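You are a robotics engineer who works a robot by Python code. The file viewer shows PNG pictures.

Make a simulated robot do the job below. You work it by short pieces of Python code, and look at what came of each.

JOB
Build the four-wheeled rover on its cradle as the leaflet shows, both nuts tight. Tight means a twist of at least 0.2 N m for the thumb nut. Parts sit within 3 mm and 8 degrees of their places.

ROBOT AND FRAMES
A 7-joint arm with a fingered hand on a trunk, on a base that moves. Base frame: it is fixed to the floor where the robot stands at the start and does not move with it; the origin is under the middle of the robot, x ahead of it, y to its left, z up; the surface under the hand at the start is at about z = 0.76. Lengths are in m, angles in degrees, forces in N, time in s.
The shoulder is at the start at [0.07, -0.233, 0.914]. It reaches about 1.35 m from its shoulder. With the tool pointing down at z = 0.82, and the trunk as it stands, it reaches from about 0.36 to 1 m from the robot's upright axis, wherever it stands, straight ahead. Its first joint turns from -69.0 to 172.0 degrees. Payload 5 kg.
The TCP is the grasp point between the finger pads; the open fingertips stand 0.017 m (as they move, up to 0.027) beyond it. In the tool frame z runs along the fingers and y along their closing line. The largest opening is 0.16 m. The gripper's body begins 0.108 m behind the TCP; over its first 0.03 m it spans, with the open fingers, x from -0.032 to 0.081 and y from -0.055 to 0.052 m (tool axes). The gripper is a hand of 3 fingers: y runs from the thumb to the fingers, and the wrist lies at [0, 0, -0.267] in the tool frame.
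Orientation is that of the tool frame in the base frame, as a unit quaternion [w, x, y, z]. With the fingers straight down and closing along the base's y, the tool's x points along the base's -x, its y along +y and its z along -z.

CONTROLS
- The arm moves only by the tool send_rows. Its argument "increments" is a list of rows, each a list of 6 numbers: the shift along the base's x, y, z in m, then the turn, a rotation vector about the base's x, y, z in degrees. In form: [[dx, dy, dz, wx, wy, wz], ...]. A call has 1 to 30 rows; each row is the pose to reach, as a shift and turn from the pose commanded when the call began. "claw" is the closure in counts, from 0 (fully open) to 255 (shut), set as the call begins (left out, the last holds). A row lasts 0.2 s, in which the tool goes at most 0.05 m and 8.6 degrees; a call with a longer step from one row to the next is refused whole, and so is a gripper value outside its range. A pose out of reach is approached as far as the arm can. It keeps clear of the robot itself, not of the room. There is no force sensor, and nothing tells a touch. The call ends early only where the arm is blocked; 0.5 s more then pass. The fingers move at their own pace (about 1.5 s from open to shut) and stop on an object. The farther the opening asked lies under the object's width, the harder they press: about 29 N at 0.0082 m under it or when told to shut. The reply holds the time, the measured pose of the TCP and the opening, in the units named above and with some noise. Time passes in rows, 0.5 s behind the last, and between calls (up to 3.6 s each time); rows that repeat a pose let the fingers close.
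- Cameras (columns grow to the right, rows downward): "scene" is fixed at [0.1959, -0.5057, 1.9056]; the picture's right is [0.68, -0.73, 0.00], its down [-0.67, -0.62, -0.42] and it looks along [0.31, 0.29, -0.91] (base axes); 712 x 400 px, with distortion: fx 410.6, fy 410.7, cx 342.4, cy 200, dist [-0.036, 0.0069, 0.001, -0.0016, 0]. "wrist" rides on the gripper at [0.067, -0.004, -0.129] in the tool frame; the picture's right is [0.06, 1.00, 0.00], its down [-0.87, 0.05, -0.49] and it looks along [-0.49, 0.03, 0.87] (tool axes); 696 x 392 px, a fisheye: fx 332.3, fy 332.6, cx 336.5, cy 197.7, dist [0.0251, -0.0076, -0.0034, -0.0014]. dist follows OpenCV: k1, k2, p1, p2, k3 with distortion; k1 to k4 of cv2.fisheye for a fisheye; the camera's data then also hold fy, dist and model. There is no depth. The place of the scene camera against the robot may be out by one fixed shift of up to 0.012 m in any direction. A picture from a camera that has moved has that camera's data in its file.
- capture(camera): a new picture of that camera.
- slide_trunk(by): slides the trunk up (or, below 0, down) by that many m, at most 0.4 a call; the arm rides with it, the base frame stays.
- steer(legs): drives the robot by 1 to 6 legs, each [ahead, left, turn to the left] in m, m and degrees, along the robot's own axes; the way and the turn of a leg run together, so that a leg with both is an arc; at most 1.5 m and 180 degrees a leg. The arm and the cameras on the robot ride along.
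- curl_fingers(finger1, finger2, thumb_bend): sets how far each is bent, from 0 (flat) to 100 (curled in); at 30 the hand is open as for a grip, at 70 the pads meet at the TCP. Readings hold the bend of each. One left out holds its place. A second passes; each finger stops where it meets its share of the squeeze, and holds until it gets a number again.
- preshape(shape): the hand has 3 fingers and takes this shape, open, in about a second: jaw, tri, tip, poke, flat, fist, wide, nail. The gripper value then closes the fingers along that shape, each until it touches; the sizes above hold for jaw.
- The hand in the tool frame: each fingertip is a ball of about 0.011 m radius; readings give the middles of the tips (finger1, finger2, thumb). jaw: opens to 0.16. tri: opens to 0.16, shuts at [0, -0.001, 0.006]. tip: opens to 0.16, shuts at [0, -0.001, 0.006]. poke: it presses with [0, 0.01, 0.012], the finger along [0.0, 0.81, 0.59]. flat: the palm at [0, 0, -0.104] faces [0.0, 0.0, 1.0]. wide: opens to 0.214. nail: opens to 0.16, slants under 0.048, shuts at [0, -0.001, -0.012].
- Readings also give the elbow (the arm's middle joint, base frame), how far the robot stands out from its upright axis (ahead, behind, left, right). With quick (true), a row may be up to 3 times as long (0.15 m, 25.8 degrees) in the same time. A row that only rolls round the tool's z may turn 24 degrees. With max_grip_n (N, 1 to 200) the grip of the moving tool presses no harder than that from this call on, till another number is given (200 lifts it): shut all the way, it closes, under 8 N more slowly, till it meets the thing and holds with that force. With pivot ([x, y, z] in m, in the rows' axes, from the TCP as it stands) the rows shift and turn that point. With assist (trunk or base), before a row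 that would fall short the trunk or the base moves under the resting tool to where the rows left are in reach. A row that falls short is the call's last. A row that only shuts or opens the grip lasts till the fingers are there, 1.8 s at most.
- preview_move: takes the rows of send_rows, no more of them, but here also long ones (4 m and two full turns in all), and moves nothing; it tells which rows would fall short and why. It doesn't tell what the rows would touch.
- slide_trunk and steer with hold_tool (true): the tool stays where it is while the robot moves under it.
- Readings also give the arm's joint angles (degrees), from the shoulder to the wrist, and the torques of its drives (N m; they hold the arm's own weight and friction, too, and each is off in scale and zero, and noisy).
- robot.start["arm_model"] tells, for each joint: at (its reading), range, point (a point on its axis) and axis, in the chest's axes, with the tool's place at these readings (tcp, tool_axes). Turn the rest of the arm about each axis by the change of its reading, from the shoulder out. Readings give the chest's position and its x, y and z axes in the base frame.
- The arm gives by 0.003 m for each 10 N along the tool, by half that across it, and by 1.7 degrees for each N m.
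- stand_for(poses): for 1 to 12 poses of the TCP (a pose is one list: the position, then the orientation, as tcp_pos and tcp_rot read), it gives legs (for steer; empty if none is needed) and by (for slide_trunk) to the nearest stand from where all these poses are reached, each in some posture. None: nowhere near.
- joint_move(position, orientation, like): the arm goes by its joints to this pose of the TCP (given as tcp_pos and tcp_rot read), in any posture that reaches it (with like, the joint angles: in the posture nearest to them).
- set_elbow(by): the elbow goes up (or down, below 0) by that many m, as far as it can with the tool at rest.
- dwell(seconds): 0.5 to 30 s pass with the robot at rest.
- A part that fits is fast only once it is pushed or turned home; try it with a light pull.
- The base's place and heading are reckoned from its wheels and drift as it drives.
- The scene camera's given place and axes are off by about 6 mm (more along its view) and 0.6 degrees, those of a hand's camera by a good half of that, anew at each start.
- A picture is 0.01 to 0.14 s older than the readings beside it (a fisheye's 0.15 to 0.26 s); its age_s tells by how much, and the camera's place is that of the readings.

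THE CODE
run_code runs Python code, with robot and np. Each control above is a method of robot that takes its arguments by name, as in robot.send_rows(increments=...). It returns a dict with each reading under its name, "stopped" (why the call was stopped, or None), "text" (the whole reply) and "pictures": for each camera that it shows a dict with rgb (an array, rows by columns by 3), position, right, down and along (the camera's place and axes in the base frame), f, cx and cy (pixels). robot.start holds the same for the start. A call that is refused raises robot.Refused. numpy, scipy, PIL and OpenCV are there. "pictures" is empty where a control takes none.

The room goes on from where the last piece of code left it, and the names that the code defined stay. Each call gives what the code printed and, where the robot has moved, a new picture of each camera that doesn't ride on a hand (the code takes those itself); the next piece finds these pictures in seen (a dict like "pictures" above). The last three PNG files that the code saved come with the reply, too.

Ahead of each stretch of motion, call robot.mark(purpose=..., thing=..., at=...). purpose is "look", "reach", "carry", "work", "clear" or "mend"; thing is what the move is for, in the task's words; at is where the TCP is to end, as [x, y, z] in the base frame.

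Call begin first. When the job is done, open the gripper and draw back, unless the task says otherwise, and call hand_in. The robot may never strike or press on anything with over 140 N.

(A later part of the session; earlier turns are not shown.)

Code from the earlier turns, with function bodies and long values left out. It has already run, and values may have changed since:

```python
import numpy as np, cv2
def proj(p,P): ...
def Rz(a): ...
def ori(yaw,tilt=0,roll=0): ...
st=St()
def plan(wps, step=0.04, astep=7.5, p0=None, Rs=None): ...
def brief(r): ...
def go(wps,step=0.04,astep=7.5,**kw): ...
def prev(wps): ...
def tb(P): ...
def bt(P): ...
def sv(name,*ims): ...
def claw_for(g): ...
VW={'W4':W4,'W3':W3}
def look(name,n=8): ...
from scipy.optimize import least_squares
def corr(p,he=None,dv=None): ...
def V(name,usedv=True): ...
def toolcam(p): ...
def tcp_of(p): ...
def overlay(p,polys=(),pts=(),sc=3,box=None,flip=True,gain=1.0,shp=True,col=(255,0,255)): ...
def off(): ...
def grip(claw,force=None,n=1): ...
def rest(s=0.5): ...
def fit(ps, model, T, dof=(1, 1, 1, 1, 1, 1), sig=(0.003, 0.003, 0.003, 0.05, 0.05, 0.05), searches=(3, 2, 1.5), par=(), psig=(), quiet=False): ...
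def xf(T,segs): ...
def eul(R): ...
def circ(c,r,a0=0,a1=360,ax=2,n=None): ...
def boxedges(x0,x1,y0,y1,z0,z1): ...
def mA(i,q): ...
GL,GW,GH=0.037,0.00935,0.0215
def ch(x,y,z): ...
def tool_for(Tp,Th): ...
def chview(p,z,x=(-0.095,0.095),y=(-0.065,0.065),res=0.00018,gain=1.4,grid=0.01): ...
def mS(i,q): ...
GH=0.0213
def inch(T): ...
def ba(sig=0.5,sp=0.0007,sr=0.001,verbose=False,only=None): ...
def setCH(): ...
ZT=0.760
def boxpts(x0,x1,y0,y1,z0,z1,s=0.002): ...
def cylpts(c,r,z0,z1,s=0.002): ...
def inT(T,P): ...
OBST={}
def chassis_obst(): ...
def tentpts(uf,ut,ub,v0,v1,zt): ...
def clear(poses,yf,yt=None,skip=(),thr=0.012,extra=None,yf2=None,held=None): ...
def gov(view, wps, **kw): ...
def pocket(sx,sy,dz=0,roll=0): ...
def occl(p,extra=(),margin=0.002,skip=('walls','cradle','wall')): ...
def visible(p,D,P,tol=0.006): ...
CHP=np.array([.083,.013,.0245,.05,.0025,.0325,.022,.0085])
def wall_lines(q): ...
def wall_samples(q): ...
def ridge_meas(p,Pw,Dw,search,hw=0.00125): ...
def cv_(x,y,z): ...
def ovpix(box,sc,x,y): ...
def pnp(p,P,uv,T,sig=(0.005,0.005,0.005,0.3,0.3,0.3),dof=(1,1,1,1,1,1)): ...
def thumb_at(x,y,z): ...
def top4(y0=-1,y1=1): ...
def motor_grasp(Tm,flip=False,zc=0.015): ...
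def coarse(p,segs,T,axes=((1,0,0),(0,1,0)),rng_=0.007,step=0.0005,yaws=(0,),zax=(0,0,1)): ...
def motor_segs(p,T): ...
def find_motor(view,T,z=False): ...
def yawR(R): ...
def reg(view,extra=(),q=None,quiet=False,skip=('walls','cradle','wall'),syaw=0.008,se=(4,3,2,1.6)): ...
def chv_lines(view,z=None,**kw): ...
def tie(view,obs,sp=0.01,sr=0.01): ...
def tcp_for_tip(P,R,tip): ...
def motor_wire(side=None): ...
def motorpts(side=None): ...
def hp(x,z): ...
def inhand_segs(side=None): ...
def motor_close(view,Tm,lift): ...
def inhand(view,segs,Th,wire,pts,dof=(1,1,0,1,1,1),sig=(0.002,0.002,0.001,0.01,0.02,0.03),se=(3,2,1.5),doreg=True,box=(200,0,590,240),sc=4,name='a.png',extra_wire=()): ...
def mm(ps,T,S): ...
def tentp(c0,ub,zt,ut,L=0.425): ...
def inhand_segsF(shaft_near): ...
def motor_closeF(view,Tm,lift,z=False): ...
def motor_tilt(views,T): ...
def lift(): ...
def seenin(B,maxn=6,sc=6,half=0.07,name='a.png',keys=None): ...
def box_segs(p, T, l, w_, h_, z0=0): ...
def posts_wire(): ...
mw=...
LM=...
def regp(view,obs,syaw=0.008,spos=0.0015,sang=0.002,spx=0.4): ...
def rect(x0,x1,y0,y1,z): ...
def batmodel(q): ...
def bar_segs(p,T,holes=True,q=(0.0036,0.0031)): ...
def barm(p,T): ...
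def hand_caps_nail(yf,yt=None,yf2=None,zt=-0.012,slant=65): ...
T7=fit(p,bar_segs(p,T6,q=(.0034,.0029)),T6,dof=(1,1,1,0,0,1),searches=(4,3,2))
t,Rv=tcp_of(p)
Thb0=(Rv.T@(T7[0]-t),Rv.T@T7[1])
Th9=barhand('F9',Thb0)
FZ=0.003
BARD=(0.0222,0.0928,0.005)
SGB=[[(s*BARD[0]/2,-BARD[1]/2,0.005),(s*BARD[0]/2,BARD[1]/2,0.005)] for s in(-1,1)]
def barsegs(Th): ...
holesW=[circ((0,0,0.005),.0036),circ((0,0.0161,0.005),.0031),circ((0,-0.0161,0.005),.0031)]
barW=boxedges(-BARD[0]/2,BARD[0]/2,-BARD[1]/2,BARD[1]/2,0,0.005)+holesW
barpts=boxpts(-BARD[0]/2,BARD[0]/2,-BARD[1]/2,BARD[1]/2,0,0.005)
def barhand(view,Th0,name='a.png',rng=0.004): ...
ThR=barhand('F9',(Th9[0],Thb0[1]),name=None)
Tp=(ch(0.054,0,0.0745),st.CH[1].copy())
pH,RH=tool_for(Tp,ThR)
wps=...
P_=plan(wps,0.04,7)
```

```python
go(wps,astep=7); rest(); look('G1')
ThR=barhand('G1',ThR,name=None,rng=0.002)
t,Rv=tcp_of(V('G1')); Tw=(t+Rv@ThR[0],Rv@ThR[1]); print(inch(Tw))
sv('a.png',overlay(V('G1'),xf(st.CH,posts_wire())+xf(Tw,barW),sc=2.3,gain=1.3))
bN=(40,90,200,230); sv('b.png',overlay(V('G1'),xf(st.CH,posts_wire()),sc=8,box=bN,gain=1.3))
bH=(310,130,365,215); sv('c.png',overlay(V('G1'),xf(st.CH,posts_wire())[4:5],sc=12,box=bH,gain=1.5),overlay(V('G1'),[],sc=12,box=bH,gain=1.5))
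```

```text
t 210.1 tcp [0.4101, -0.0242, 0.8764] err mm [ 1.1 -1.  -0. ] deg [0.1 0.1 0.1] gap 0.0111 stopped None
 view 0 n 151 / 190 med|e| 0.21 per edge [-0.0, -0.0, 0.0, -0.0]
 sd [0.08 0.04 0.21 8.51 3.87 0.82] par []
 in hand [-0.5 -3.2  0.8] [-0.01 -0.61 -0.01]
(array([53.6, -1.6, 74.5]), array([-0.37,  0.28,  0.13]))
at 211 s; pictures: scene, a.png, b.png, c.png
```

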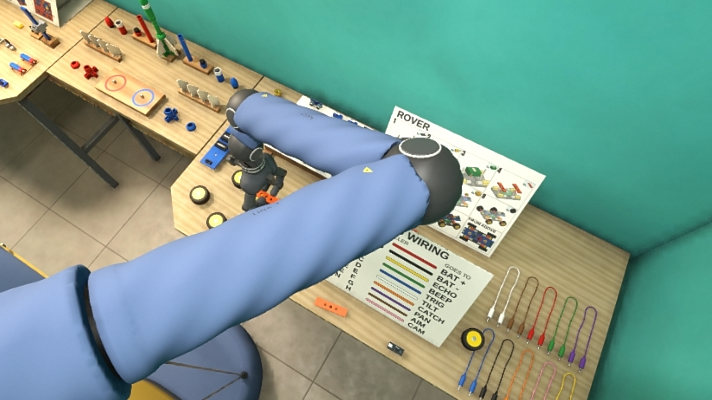

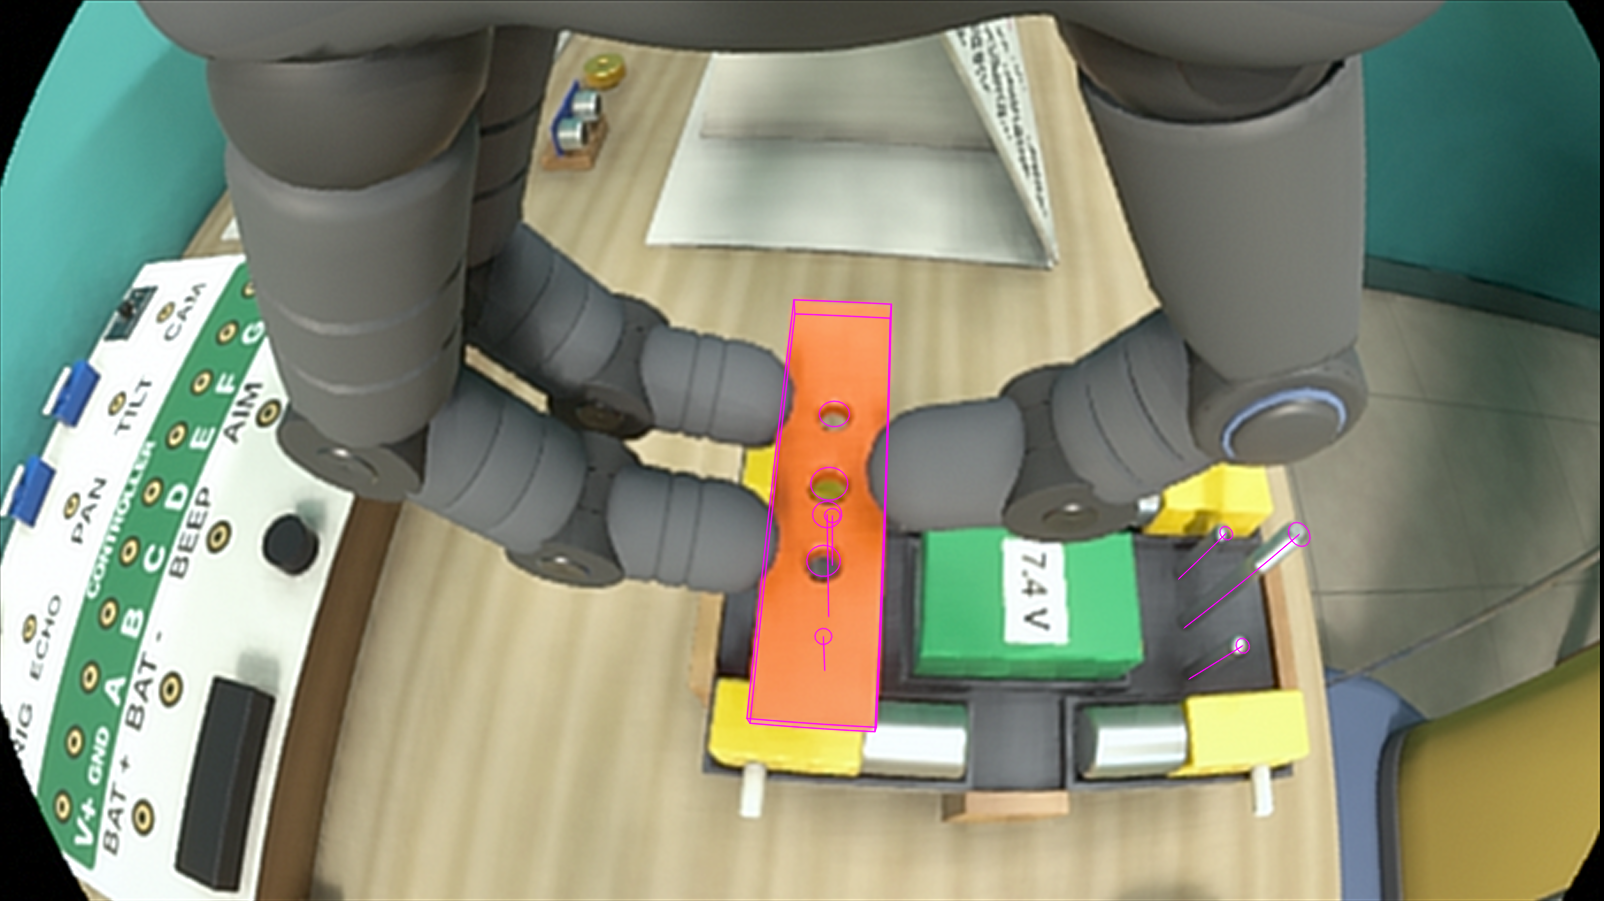

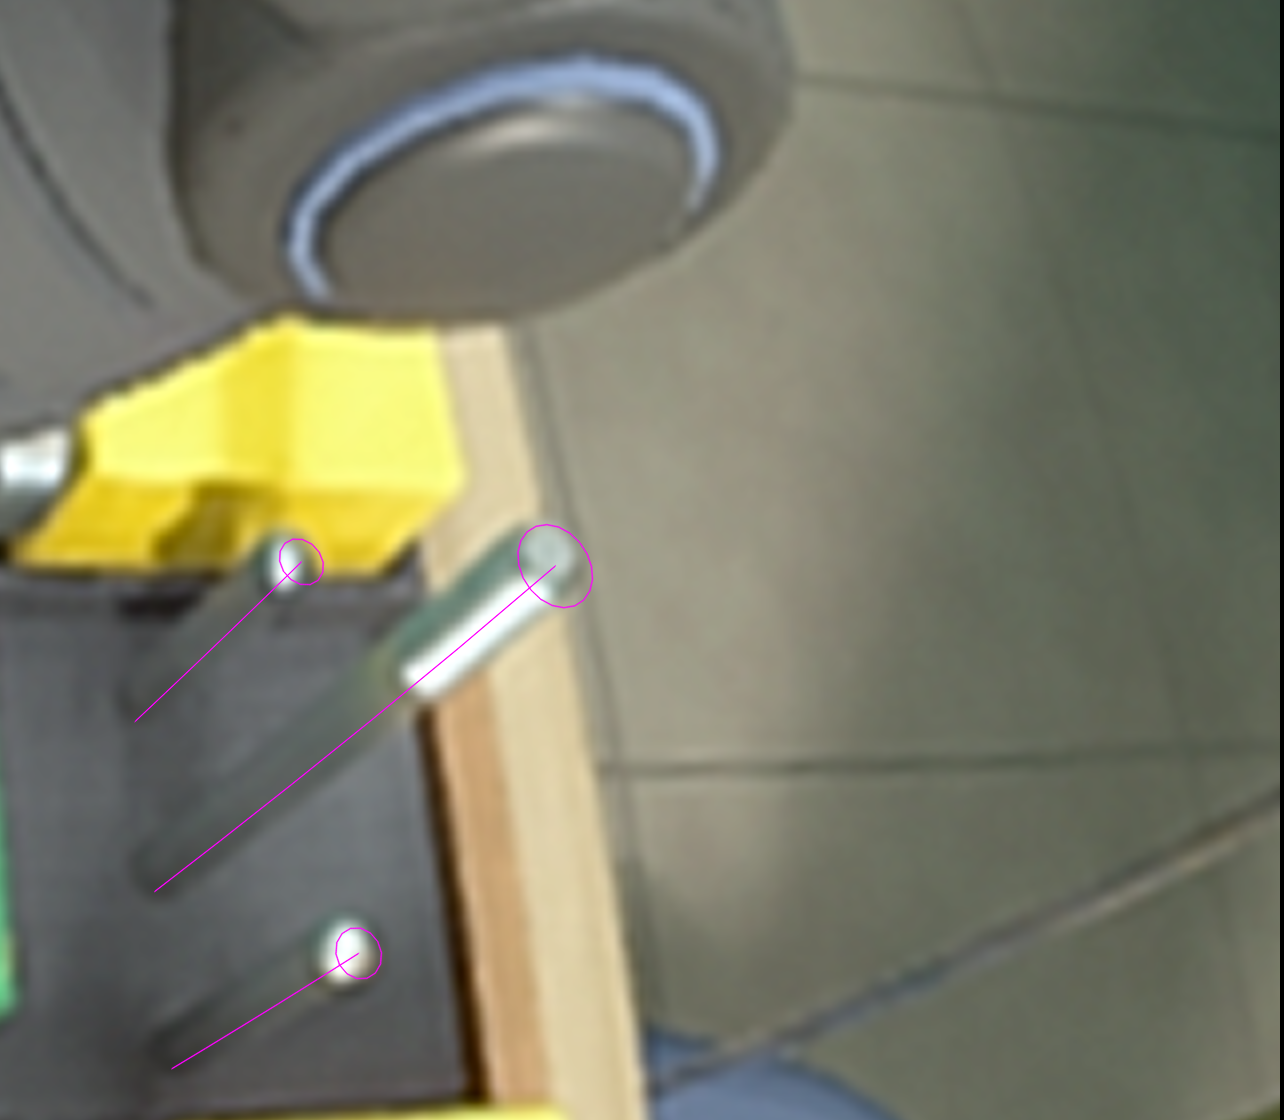

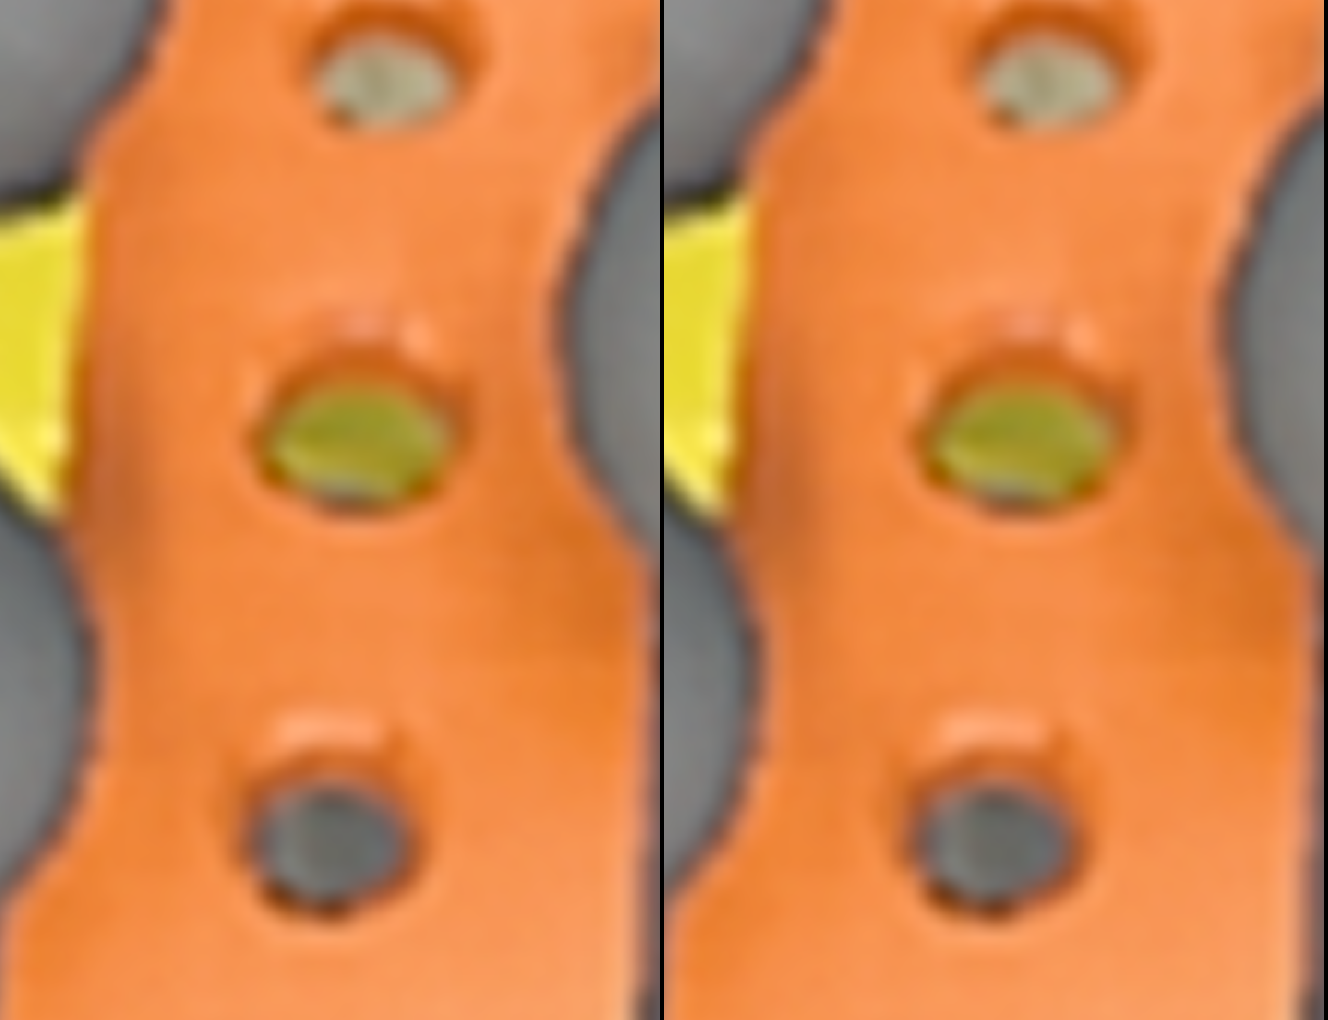

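```python
def reg2(view,obs=(),extra=(),syaw=0.006,spos=0.0015,sang=0.0015,spx=0.35,se=(3,2,1.6),wr=0.5,init=None):
    Pw0=np.array([inT(st.CH,np.array(LM[k] if isinstance(k,str) else k,float)[None]/1000)[0] for k,_ in obs]).reshape(-1,3);U=np.array([u for _,u in obs],float).reshape(-1,2)
    P,Dd=wall_samples(CHP);Pw=inT(st.CH,P);Dw=Dd@st.CH[1].T
    st.dv[view]=np.zeros(6);p=V(view);vis=visible(p,occl(p,extra),Pw);Pw=Pw[vis];Dw=Dw[vis]
    c=st.CH[0];pos=p['position']
    def DV(x):
        Rr=Rz(np.degrees(x[6]));return np.r_[x[:3]+Rr@(pos-c)-(pos-c),x[3:6]+[0,0,x[6]]]
    sg=np.array([spos]*3+[sang]*3+[syaw]);x=np.zeros(7)
    rp=lambda x: ((proj(corr(VW[view],None,DV(x)),Pw0).reshape(-1,2)-U)/spx).ravel() if len(U) else np.zeros(0)
    x=least_squares(lambda x:np.r_[rp(x),x/sg],x,x_scale=sg).x
    for s_ in se:
        m,n,ok=ridge_meas(corr(VW[view],None,DV(x)),Pw,Dw,s_)
        def res(x):
            e=((proj(corr(VW[view],None,DV(x)),Pw)-m)*n).sum(1)[ok]/0.5
            return np.r_[wr*np.sign(e)*np.sqrt(np.log1p(e*e)),rp(x),x/sg]
        s=least_squares(res,x,x_scale=sg);x=s.x
    st.dv[view]=DV(x);e=((proj(V(view),Pw)-m)*n).sum(1)[ok]
    print(' reg2',view,'n',ok.sum(),'/',len(ok),'med',np.round(np.median(np.abs(e)),2),'pts',np.round(rp(x)*spx,1).tolist(),'dv',np.round(st.CH[1].T@x[:3]*1000,1),np.round(np.degrees(x[3:]),2))
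def part_now(view,Th):
    t,Rv=tcp_of(V(view)); Tw=(t+Rv@Th[0],Rv@Th[1]); print(' part in chassis',inch(Tw)); return Tw
obsG=[('studN',ovpix(bN,8,549,551)),('pinNR',ovpix(bN,8,289,560)),('pinNL',ovpix(bN,8,347,952))]
regp('G1',obsG); part_now('G1',ThR)
reg2('G1',obsG,[inT(Tw,barpts)]); Tw=part_now('G1',ThR)
mw=[]
for sx in(-1,1):
    for sy in(-1,1): mw+=xf(pocket(sx,sy,FZ),boxedges(0,GL,-GW,GW,0,GH)[1:2])
sv('a.png',overlay(V('G1'),xf(st.CH,posts_wire()+wall_lines(CHP))+mw+xf(Tw,barW),sc=5,box=(110,25,420,210),gain=1.6))
```

```text
regp G1 res [0.5, -0.9, -0.3, 0.7, -0.3, 0.3] dv [-1.5 -0.  -1.7] [-0.07  0.03 -0.01  0.01]
 part in chassis (array([52. , -1.7, 72.8]), array([-0.44,  0.32,  0.13]))
 reg2 G1 n 42 / 84 med 0.6 pts [0.4, -0.9, -0.3, 0.7, -0.3, 0.3] dv [-1.7 -0.3 -1.9] [-0.05  0.02 -0.01 -0.14]
 part in chassis (array([51.8, -2.1, 72.6]), array([-0.42,  0.31, -0.02]))
at 211 s; pictures: a.png
```

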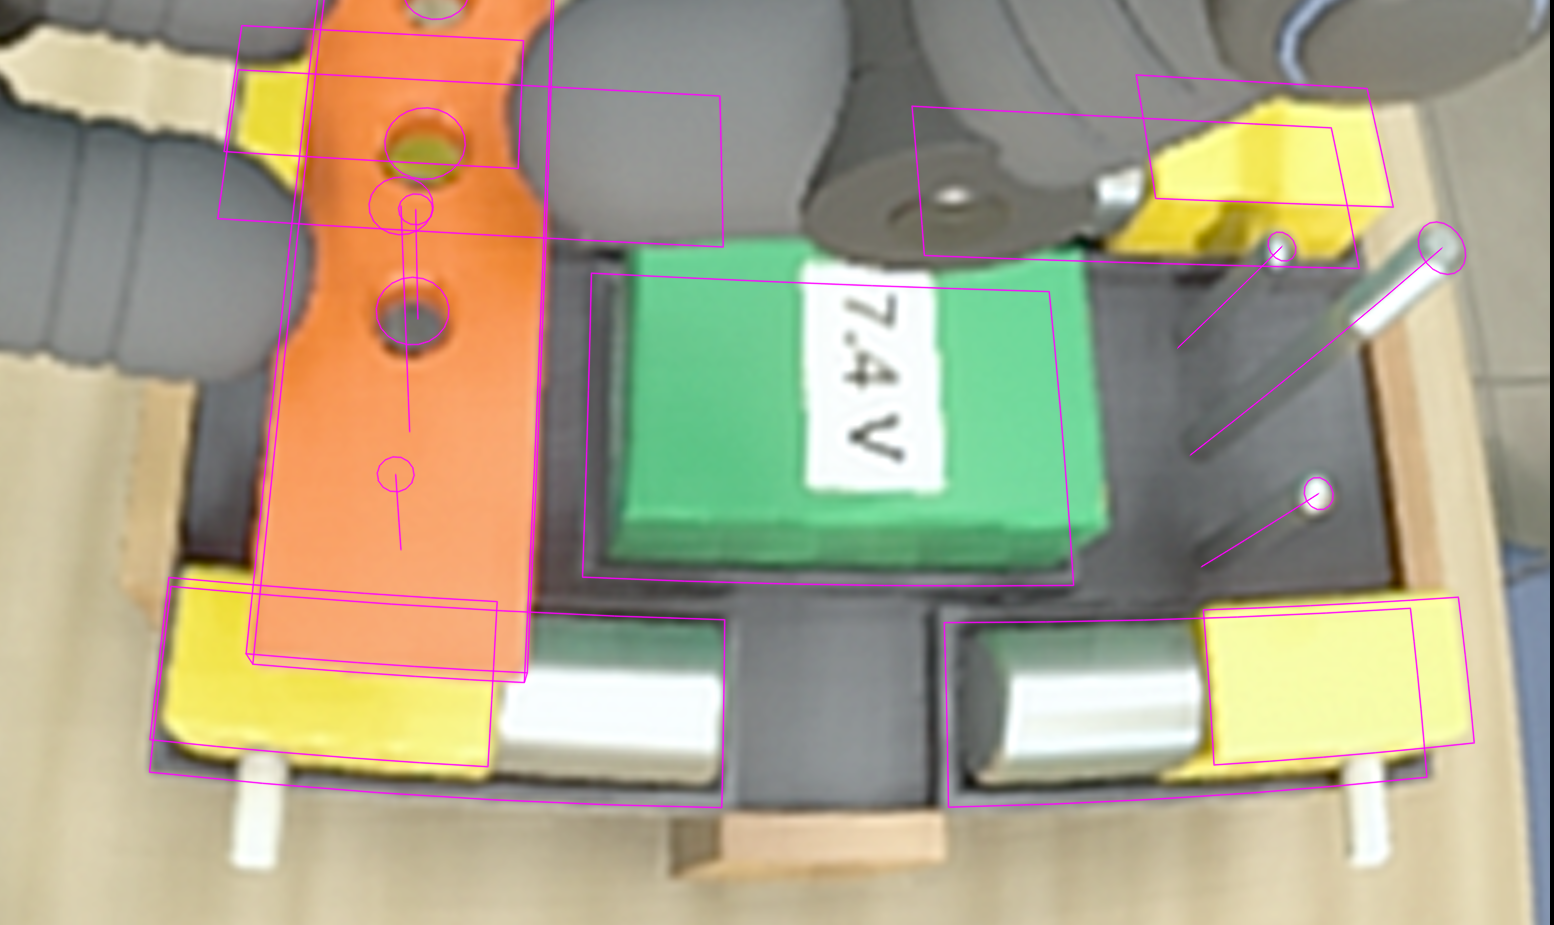

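```python
go([(st.p+cv_(1.6,1.8,-1.0),None,0.003),(st.p+cv_(1.6,1.8,-2.8),None,0.002)]); rest(); look('G2')
st.dv['G2']=st.dv['G1'].copy(); Tw=part_now('G2',ThR)
studW=[circ((.054,0,.0685),.0021),circ((.054,0,.0665),.0032)]
sv('a.png',overlay(V('G2'),xf(st.CH,studW)+xf(Tw,[circ((0,0,0),.0035),circ((0,0,.005),.0035)]),sc=20,box=(318,155,353,195),gain=1.5),overlay(V('G2'),[],sc=20,box=(318,155,353,195),gain=1.5))
sv('b.png',overlay(V('G2'),xf(st.CH,posts_wire()+wall_lines(CHP))+mw+xf(Tw,barW),sc=5,box=(110,25,420,210),gain=1.6))
```

```text
t 211.4 tcp [0.4101, -0.022, 0.8728] err mm [-0.1 -0.9 -0.8] deg [0.1 0.1 0.1] gap 0.0111 stopped None
 part in chassis (array([54.2,  1.9, 69.7]), array([-0.46,  0.19,  0.07]))
at 212 s; pictures: scene, a.png, b.png
```

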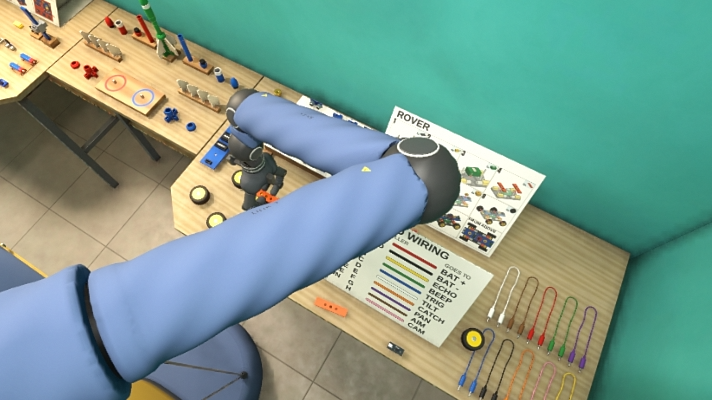

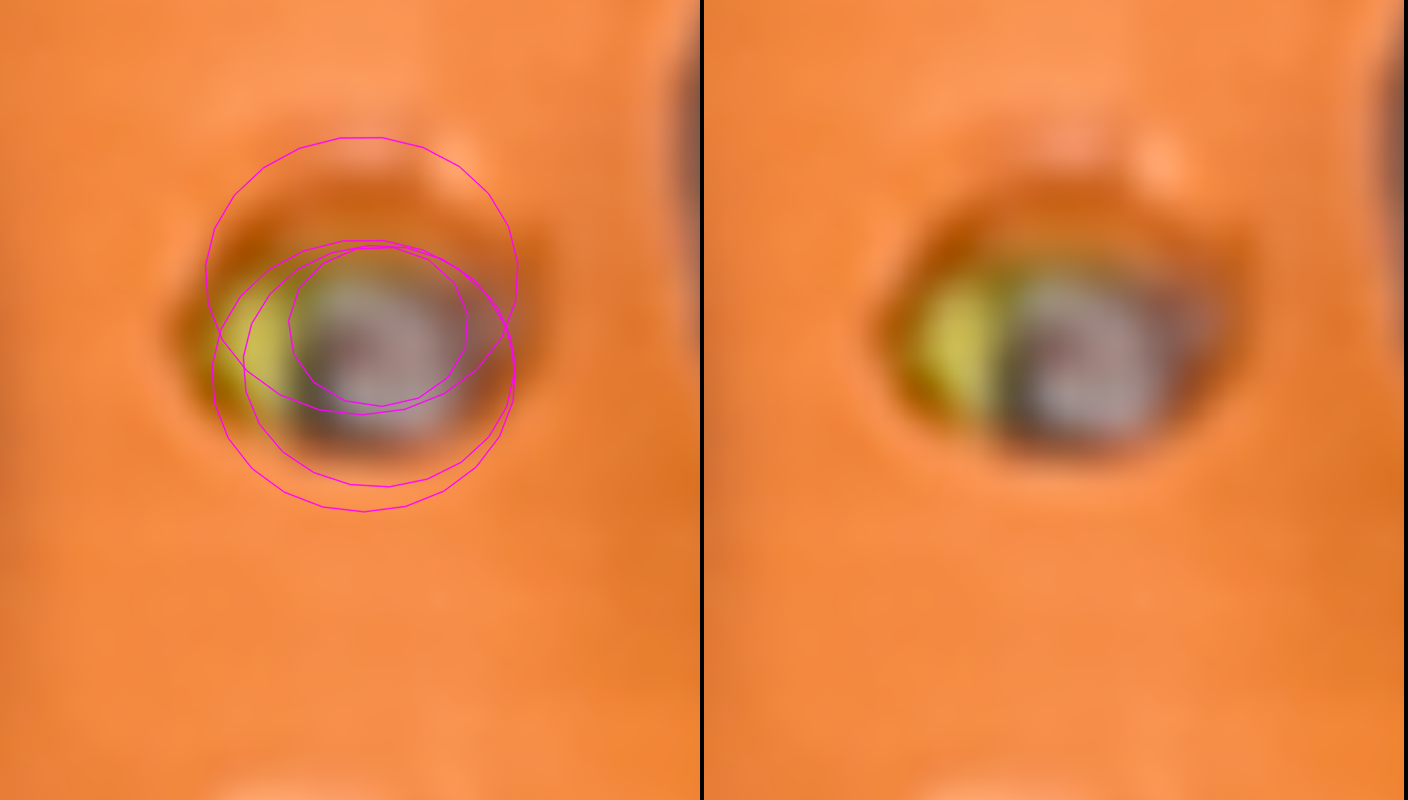

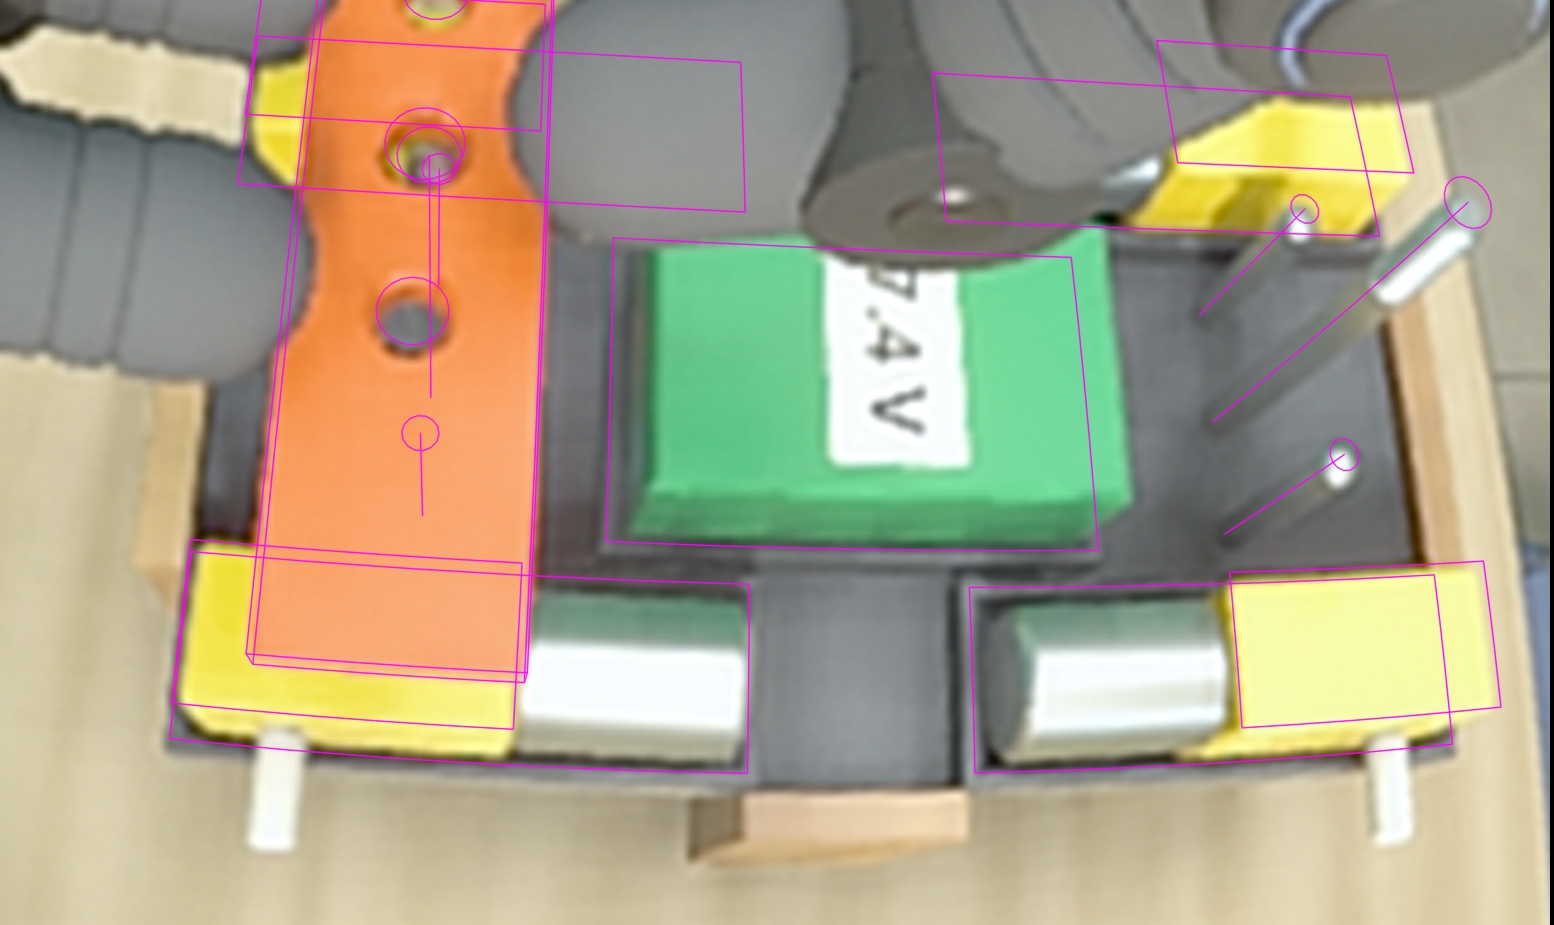

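```python
p0=st.p.copy()
go([(p0+cv_(-0.9,-0.9,0),None,0.003),(p0+cv_(-0.9,-0.9,-5),None,0.0017),(p0+cv_(-0.9,-0.9,-11),None,0.003)]); rest(); look('G3')
ThR3=barhand('G3',ThR,name=None,rng=0.002); print(st.last['fingertips'])
sv('a.png',overlay(V('G3'),[],sc=7,box=(270,110,420,240),gain=1.4))
```

```text
t 213.6 tcp [0.4111, -0.0231, 0.8625] err mm [ 1.6 -0.9 -0.1] deg [0.1 0.1 0.1] gap 0.0111 stopped None
 view 0 n 150 / 190 med|e| 0.18 per edge [-0.0, -0.0, -0.0, -0.0]
 sd [0.08 0.04 0.21 8.55 3.85 0.83] par []
 in hand [-0.4 -3.2  0.7] [-0.15 -0.12 -0.02]
[[0.0151, 0.0147, -0.011], [-0.0149, 0.015, -0.0112], [0.0006, -0.0217, -0.012]]
at 214 s; pictures: scene, a.png
```

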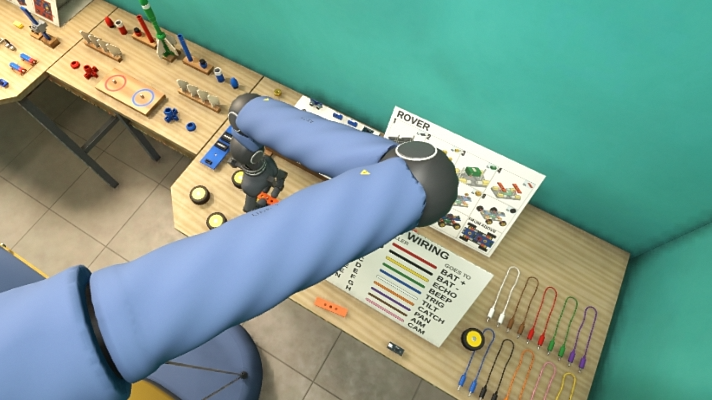

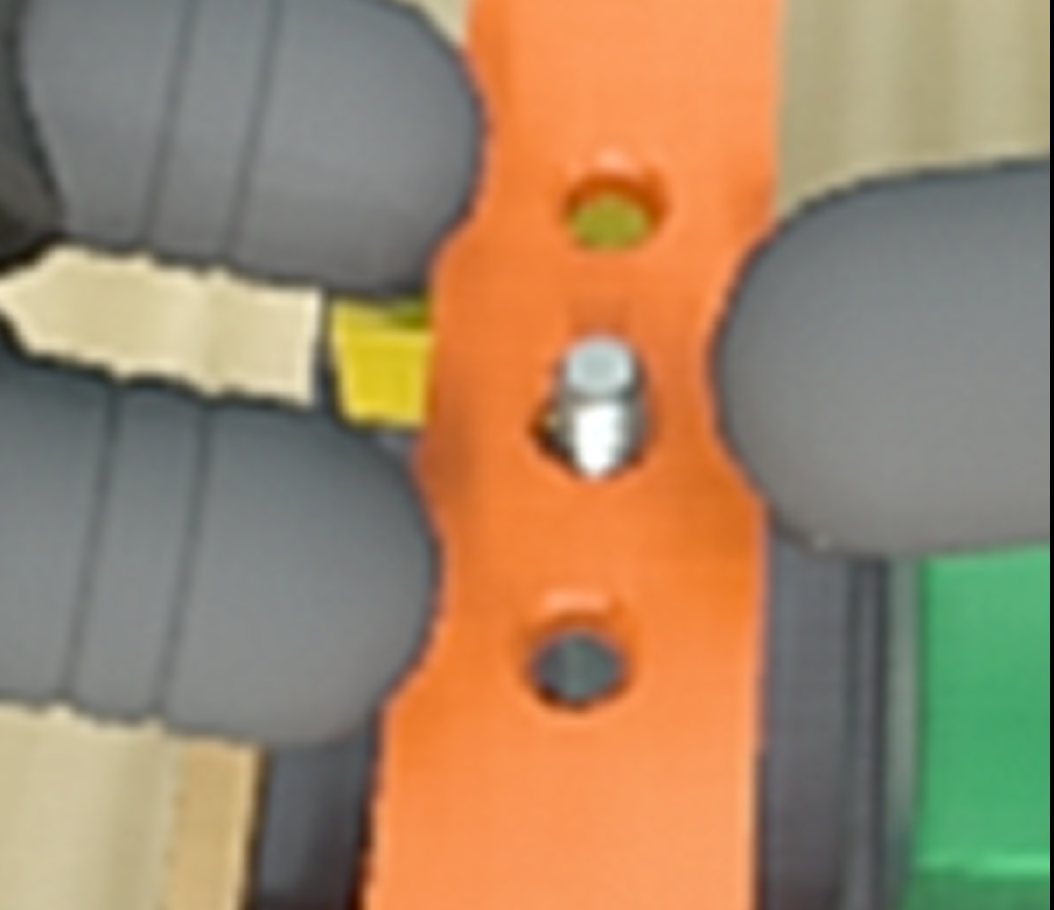

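```python
p0=st.p.copy()
go([(p0+cv_(-0.3,0,-21),None,0.007),(p0+cv_(-0.3,0,-28),None,0.0024)]); rest(); look('G4')
ThR4=barhand('G4',ThR,name=None,rng=0.002); print(st.last['fingertips']); st.dv['G4']=st.dv['G1'].copy(); part_now('G4',ThR4)
sv('a.png',overlay(V('G4'),[],sc=5,box=(200,60,450,270),gain=1.4))
```

```text
t 215.7 tcp [0.4093, -0.0237, 0.836] err mm [ 0.1 -1.5  1.4] deg [0.1 0.1 0.1] gap 0.0112 stopped None
 view 0 n 151 / 190 med|e| 0.21 per edge [0.1, -0.1, 0.0, 0.1]
 sd [0.08 0.04 0.21 8.55 3.86 0.88] par []
 in hand [-0.5 -3.1  0.5] [-0.34  0.08 -0.04]
[[0.0151, 0.0147, -0.011], [-0.0149, 0.015, -0.0112], [0.0006, -0.0217, -0.012]]
 part in chassis (array([53. , -1.2, 33. ]), array([-0.37, -0.07, -0.02]))
at 216 s; pictures: scene, a.png
```

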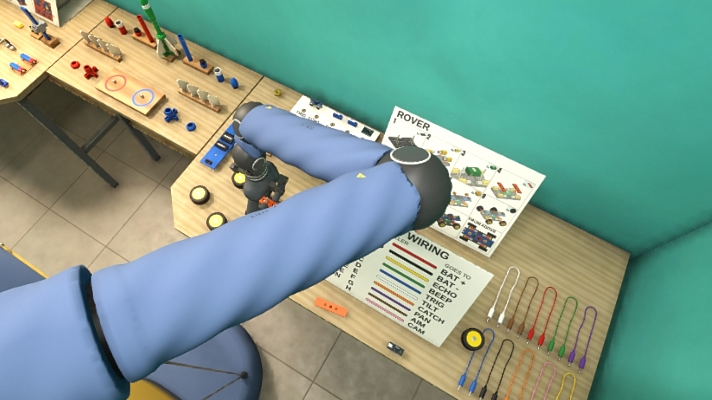

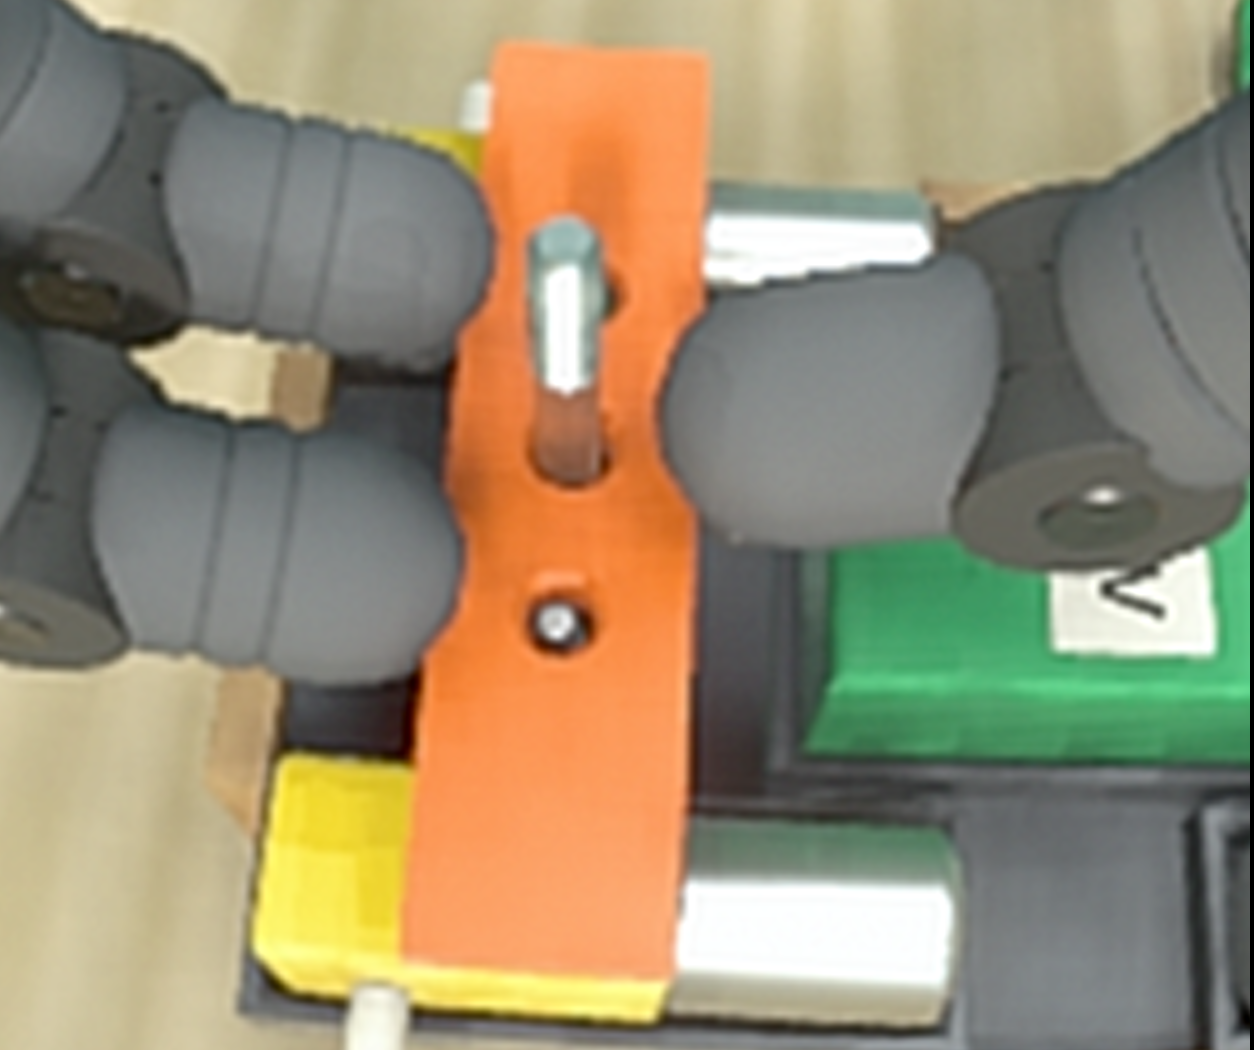

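```python
p0=st.p.copy()
go([(p0+cv_(0.2,0.2,-6.5),None,0.0022)]); rest(); look('G5'); brief(st.last)
ThR5=barhand('G5',ThR,name=None,rng=0.002); print(st.last['fingertips']); st.dv['G5']=st.dv['G1'].copy(); part_now('G5',ThR5)
sv('a.png',overlay(V('G5'),[],sc=5,box=(200,60,450,270),gain=1.4))
```

```text
t 217.3 tcp [0.4105, -0.0236, 0.8286] err mm [ 1.1 -1.6  0.5] deg [ 0.1 -0.3  0.1] gap 0.0116 stopped None
t 217.8 tcp [0.4105, -0.0236, 0.8286] err mm [ 1.1 -1.6  0.5] deg [ 0.1 -0.3  0.1] gap 0.0116 stopped None
 view 0 n 143 / 190 med|e| 0.19 per edge [-0.1, 0.1, 0.1, -0.1]
 sd [0.07 0.04 0.21 8.38 4.17 0.99] par []
 in hand [ 1.8 -3.  -0.3] [-0.14 -1.18 -0.24]
[[0.0151, 0.0147, -0.011], [-0.0149, 0.015, -0.0112], [0.0, -0.0225, -0.013]]
 part in chassis (array([51.8,  2.5, 25.8]), array([-1.75, -0.46,  0.14]))
at 218 s; pictures: scene, a.png
```

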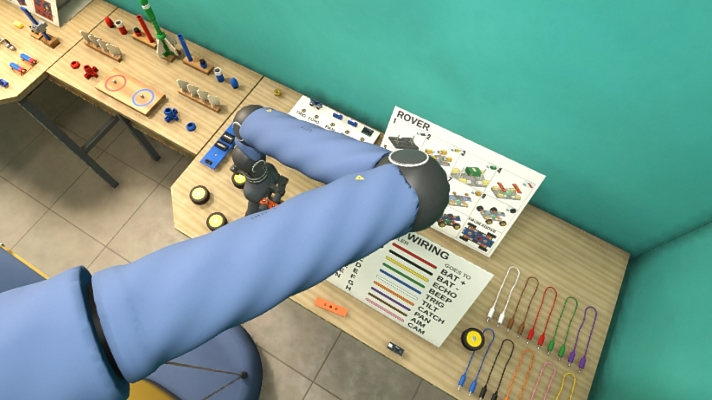

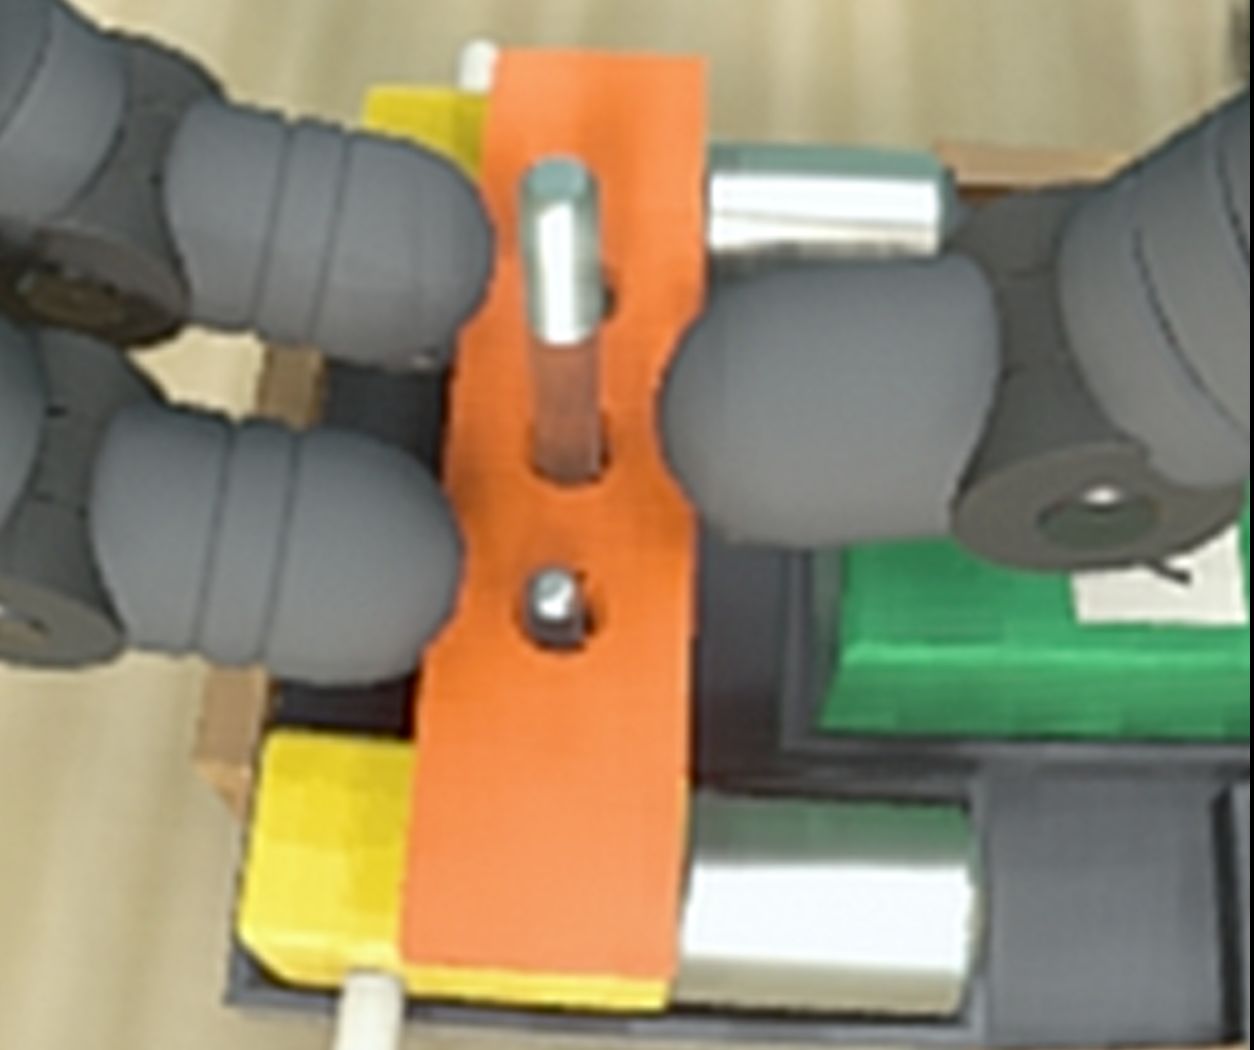

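```python
robot.mark(purpose="clear",thing="orange bar (far)",at=list(st.p+[0,0,0.06]))
grip(claw_for(0.032),force=20)
rest(); look('G6'); st.dv['G6']=st.dv['G1'].copy()
ThR6=barhand('G6',ThR5,name=None,rng=0.003); part_now('G6',ThR6)
sv('a.png',overlay(V('G6'),[],sc=4,box=(200,60,450,270),gain=1.4))
OBST['barF']=inT((ch(0.054,0,0.0245),st.CH[1]),barpts)
T0=(np.r_[bt(np.array([0.248,-0.404,0]))[:2],ZT],Rz(20.8))
for k in ('B1','B3'):
    p=V(k); Tc=coarse(p,bar_segs(p,T0),T0,rng_=0.012,yaws=(-4,-2,0,2,4)); Tc=fit(p,bar_segs(p,Tc),Tc,dof=(1,1,0,0,0,1),quiet=True); print(k,tb(Tc[0]),eul(Tc[1]))
T2b=Tc
def nailcaps(yf,yt=None,yf2=None): return hand_caps_nail(yf,yt,yf2,slant=65)
for off in (0,0.01,0.02):
  for yw in (-90,90):
    print(off,yw,end=''); clear([(T2b[0]+T2b[1]@[0,off,0.002],ori(eul(T2b[1])[2]+yw))],0.026,0.029,thr=0.03,skip=('table',))
print(st.X['cardBL'],tb(st.X['cardBL']), tb(OBST['card']).min(0) if False else '')
```

```text
t 219.4 tcp [0.4107, -0.0233, 0.8274] err mm [ 1.3 -1.3 -0.7] deg [ 0.1 -0.3  0.1] gap 0.0342 stopped None
   tips [[0.0151, 0.0275, -0.011], [-0.0153, 0.0263, -0.0116], [0.0004, -0.0323, -0.0145]] bend [67.0, 67.0, 50.0]
 view 0 n 176 / 190 med|e| 0.19 per edge [-0.0, 0.0, 0.1, -0.1]
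 sd [0.07 0.04 0.2  8.64 4.06 0.97] par []
 in hand [ 1.8 -3.1 -1. ] [ 0.15 -0.28  0.23]
 part in chassis (array([52.4,  2.1, 26.1]), array([-2.1 , -0.36, -0.08]))
B1 [ 0.25128114 -0.40690368  0.76      ] [ 0.    0.   21.49]
B3 [ 0.24496896 -0.40981093  0.76      ] [ 0.  0. 20.]
0 -90  clear: {'card': (1.1, 'f2prox', 0)} of 1
0 90  clear: {'card': (1.4, 'thprox', 0)} of 1
0.01 -90  clear: {'card': (2.2, 'f2prox', 0)} of 1
0.01 90  clear: {'card': (2.5, 'thprox', 0)} of 1
0.02 -90  clear: {'card': (3.3, 'f2prox', 0)} of 1
0.02 90  clear: {'card': (3.7, 'thprox', 0)} of 1
[ 0.5430131  -0.18254235  0.76265161] [ 0.49671814 -0.28540502  0.76265161]
at 220 s; pictures: scene, a.png
```

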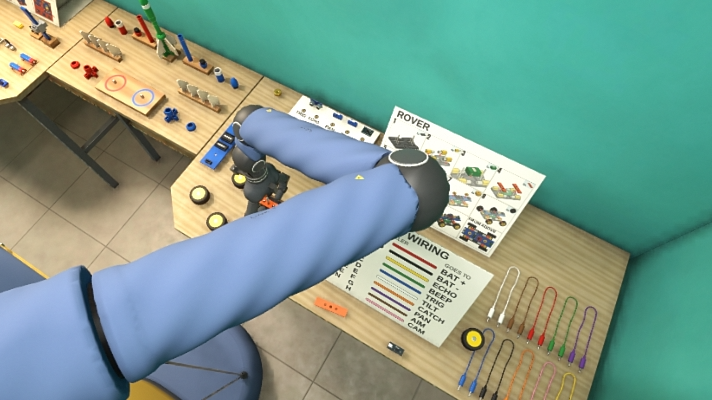

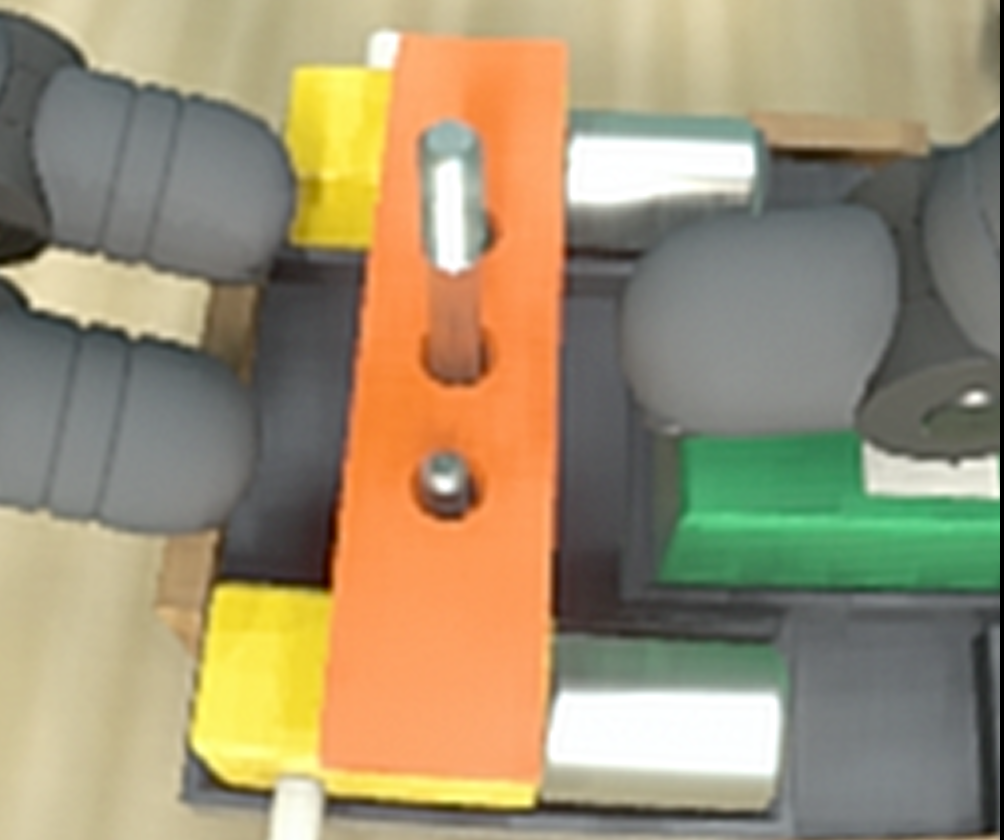

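```python
def tp(u,v,z): return np.r_[bt(np.array([u,v,0]))[:2],z]
Rb2=ori(20.8-90)
wps=[(st.p+[0,0,0.02],None,0.01),(st.p+[0,0,0.062],None,0.03),(tp(0.30,-0.19,0.895),ori(-73),0.045),(tp(0.245,-0.35,0.85),Rb2,0.045),(tp(0.243,-0.407,0.815),None,0.035),(tp(0.243,-0.407,0.80),None,0.015)]
P_=plan(wps); print(len(P_)); clear(P_,0.027,0.03,thr=0.03); prev(wps+[(tp(0.243,-0.407,0.762),Rb2)])
```

```text
14
  clear: {'studs': (12.1, 'thtip', 1), 'pins': (20.3, 'thtip', 0), 'walls': (29.3, 'thtip', 0), 'card': (21.5, 'f2prox', 13), 'motFL': (16.5, 'f1tip', 0), 'motFR': (19.2, 'f2tip', 0), 'battery': (10.5, 'thtip', 0), 'barF': (13.5, 'thtip', 0)} of 14
every row is in reach
fingertips at the last pose, as now bent (base frame): [[0.338, -0.329, 0.773], [0.348, -0.358, 0.774], [0.29, -0.363, 0.775]]
at 220 s; pictures: scene
```

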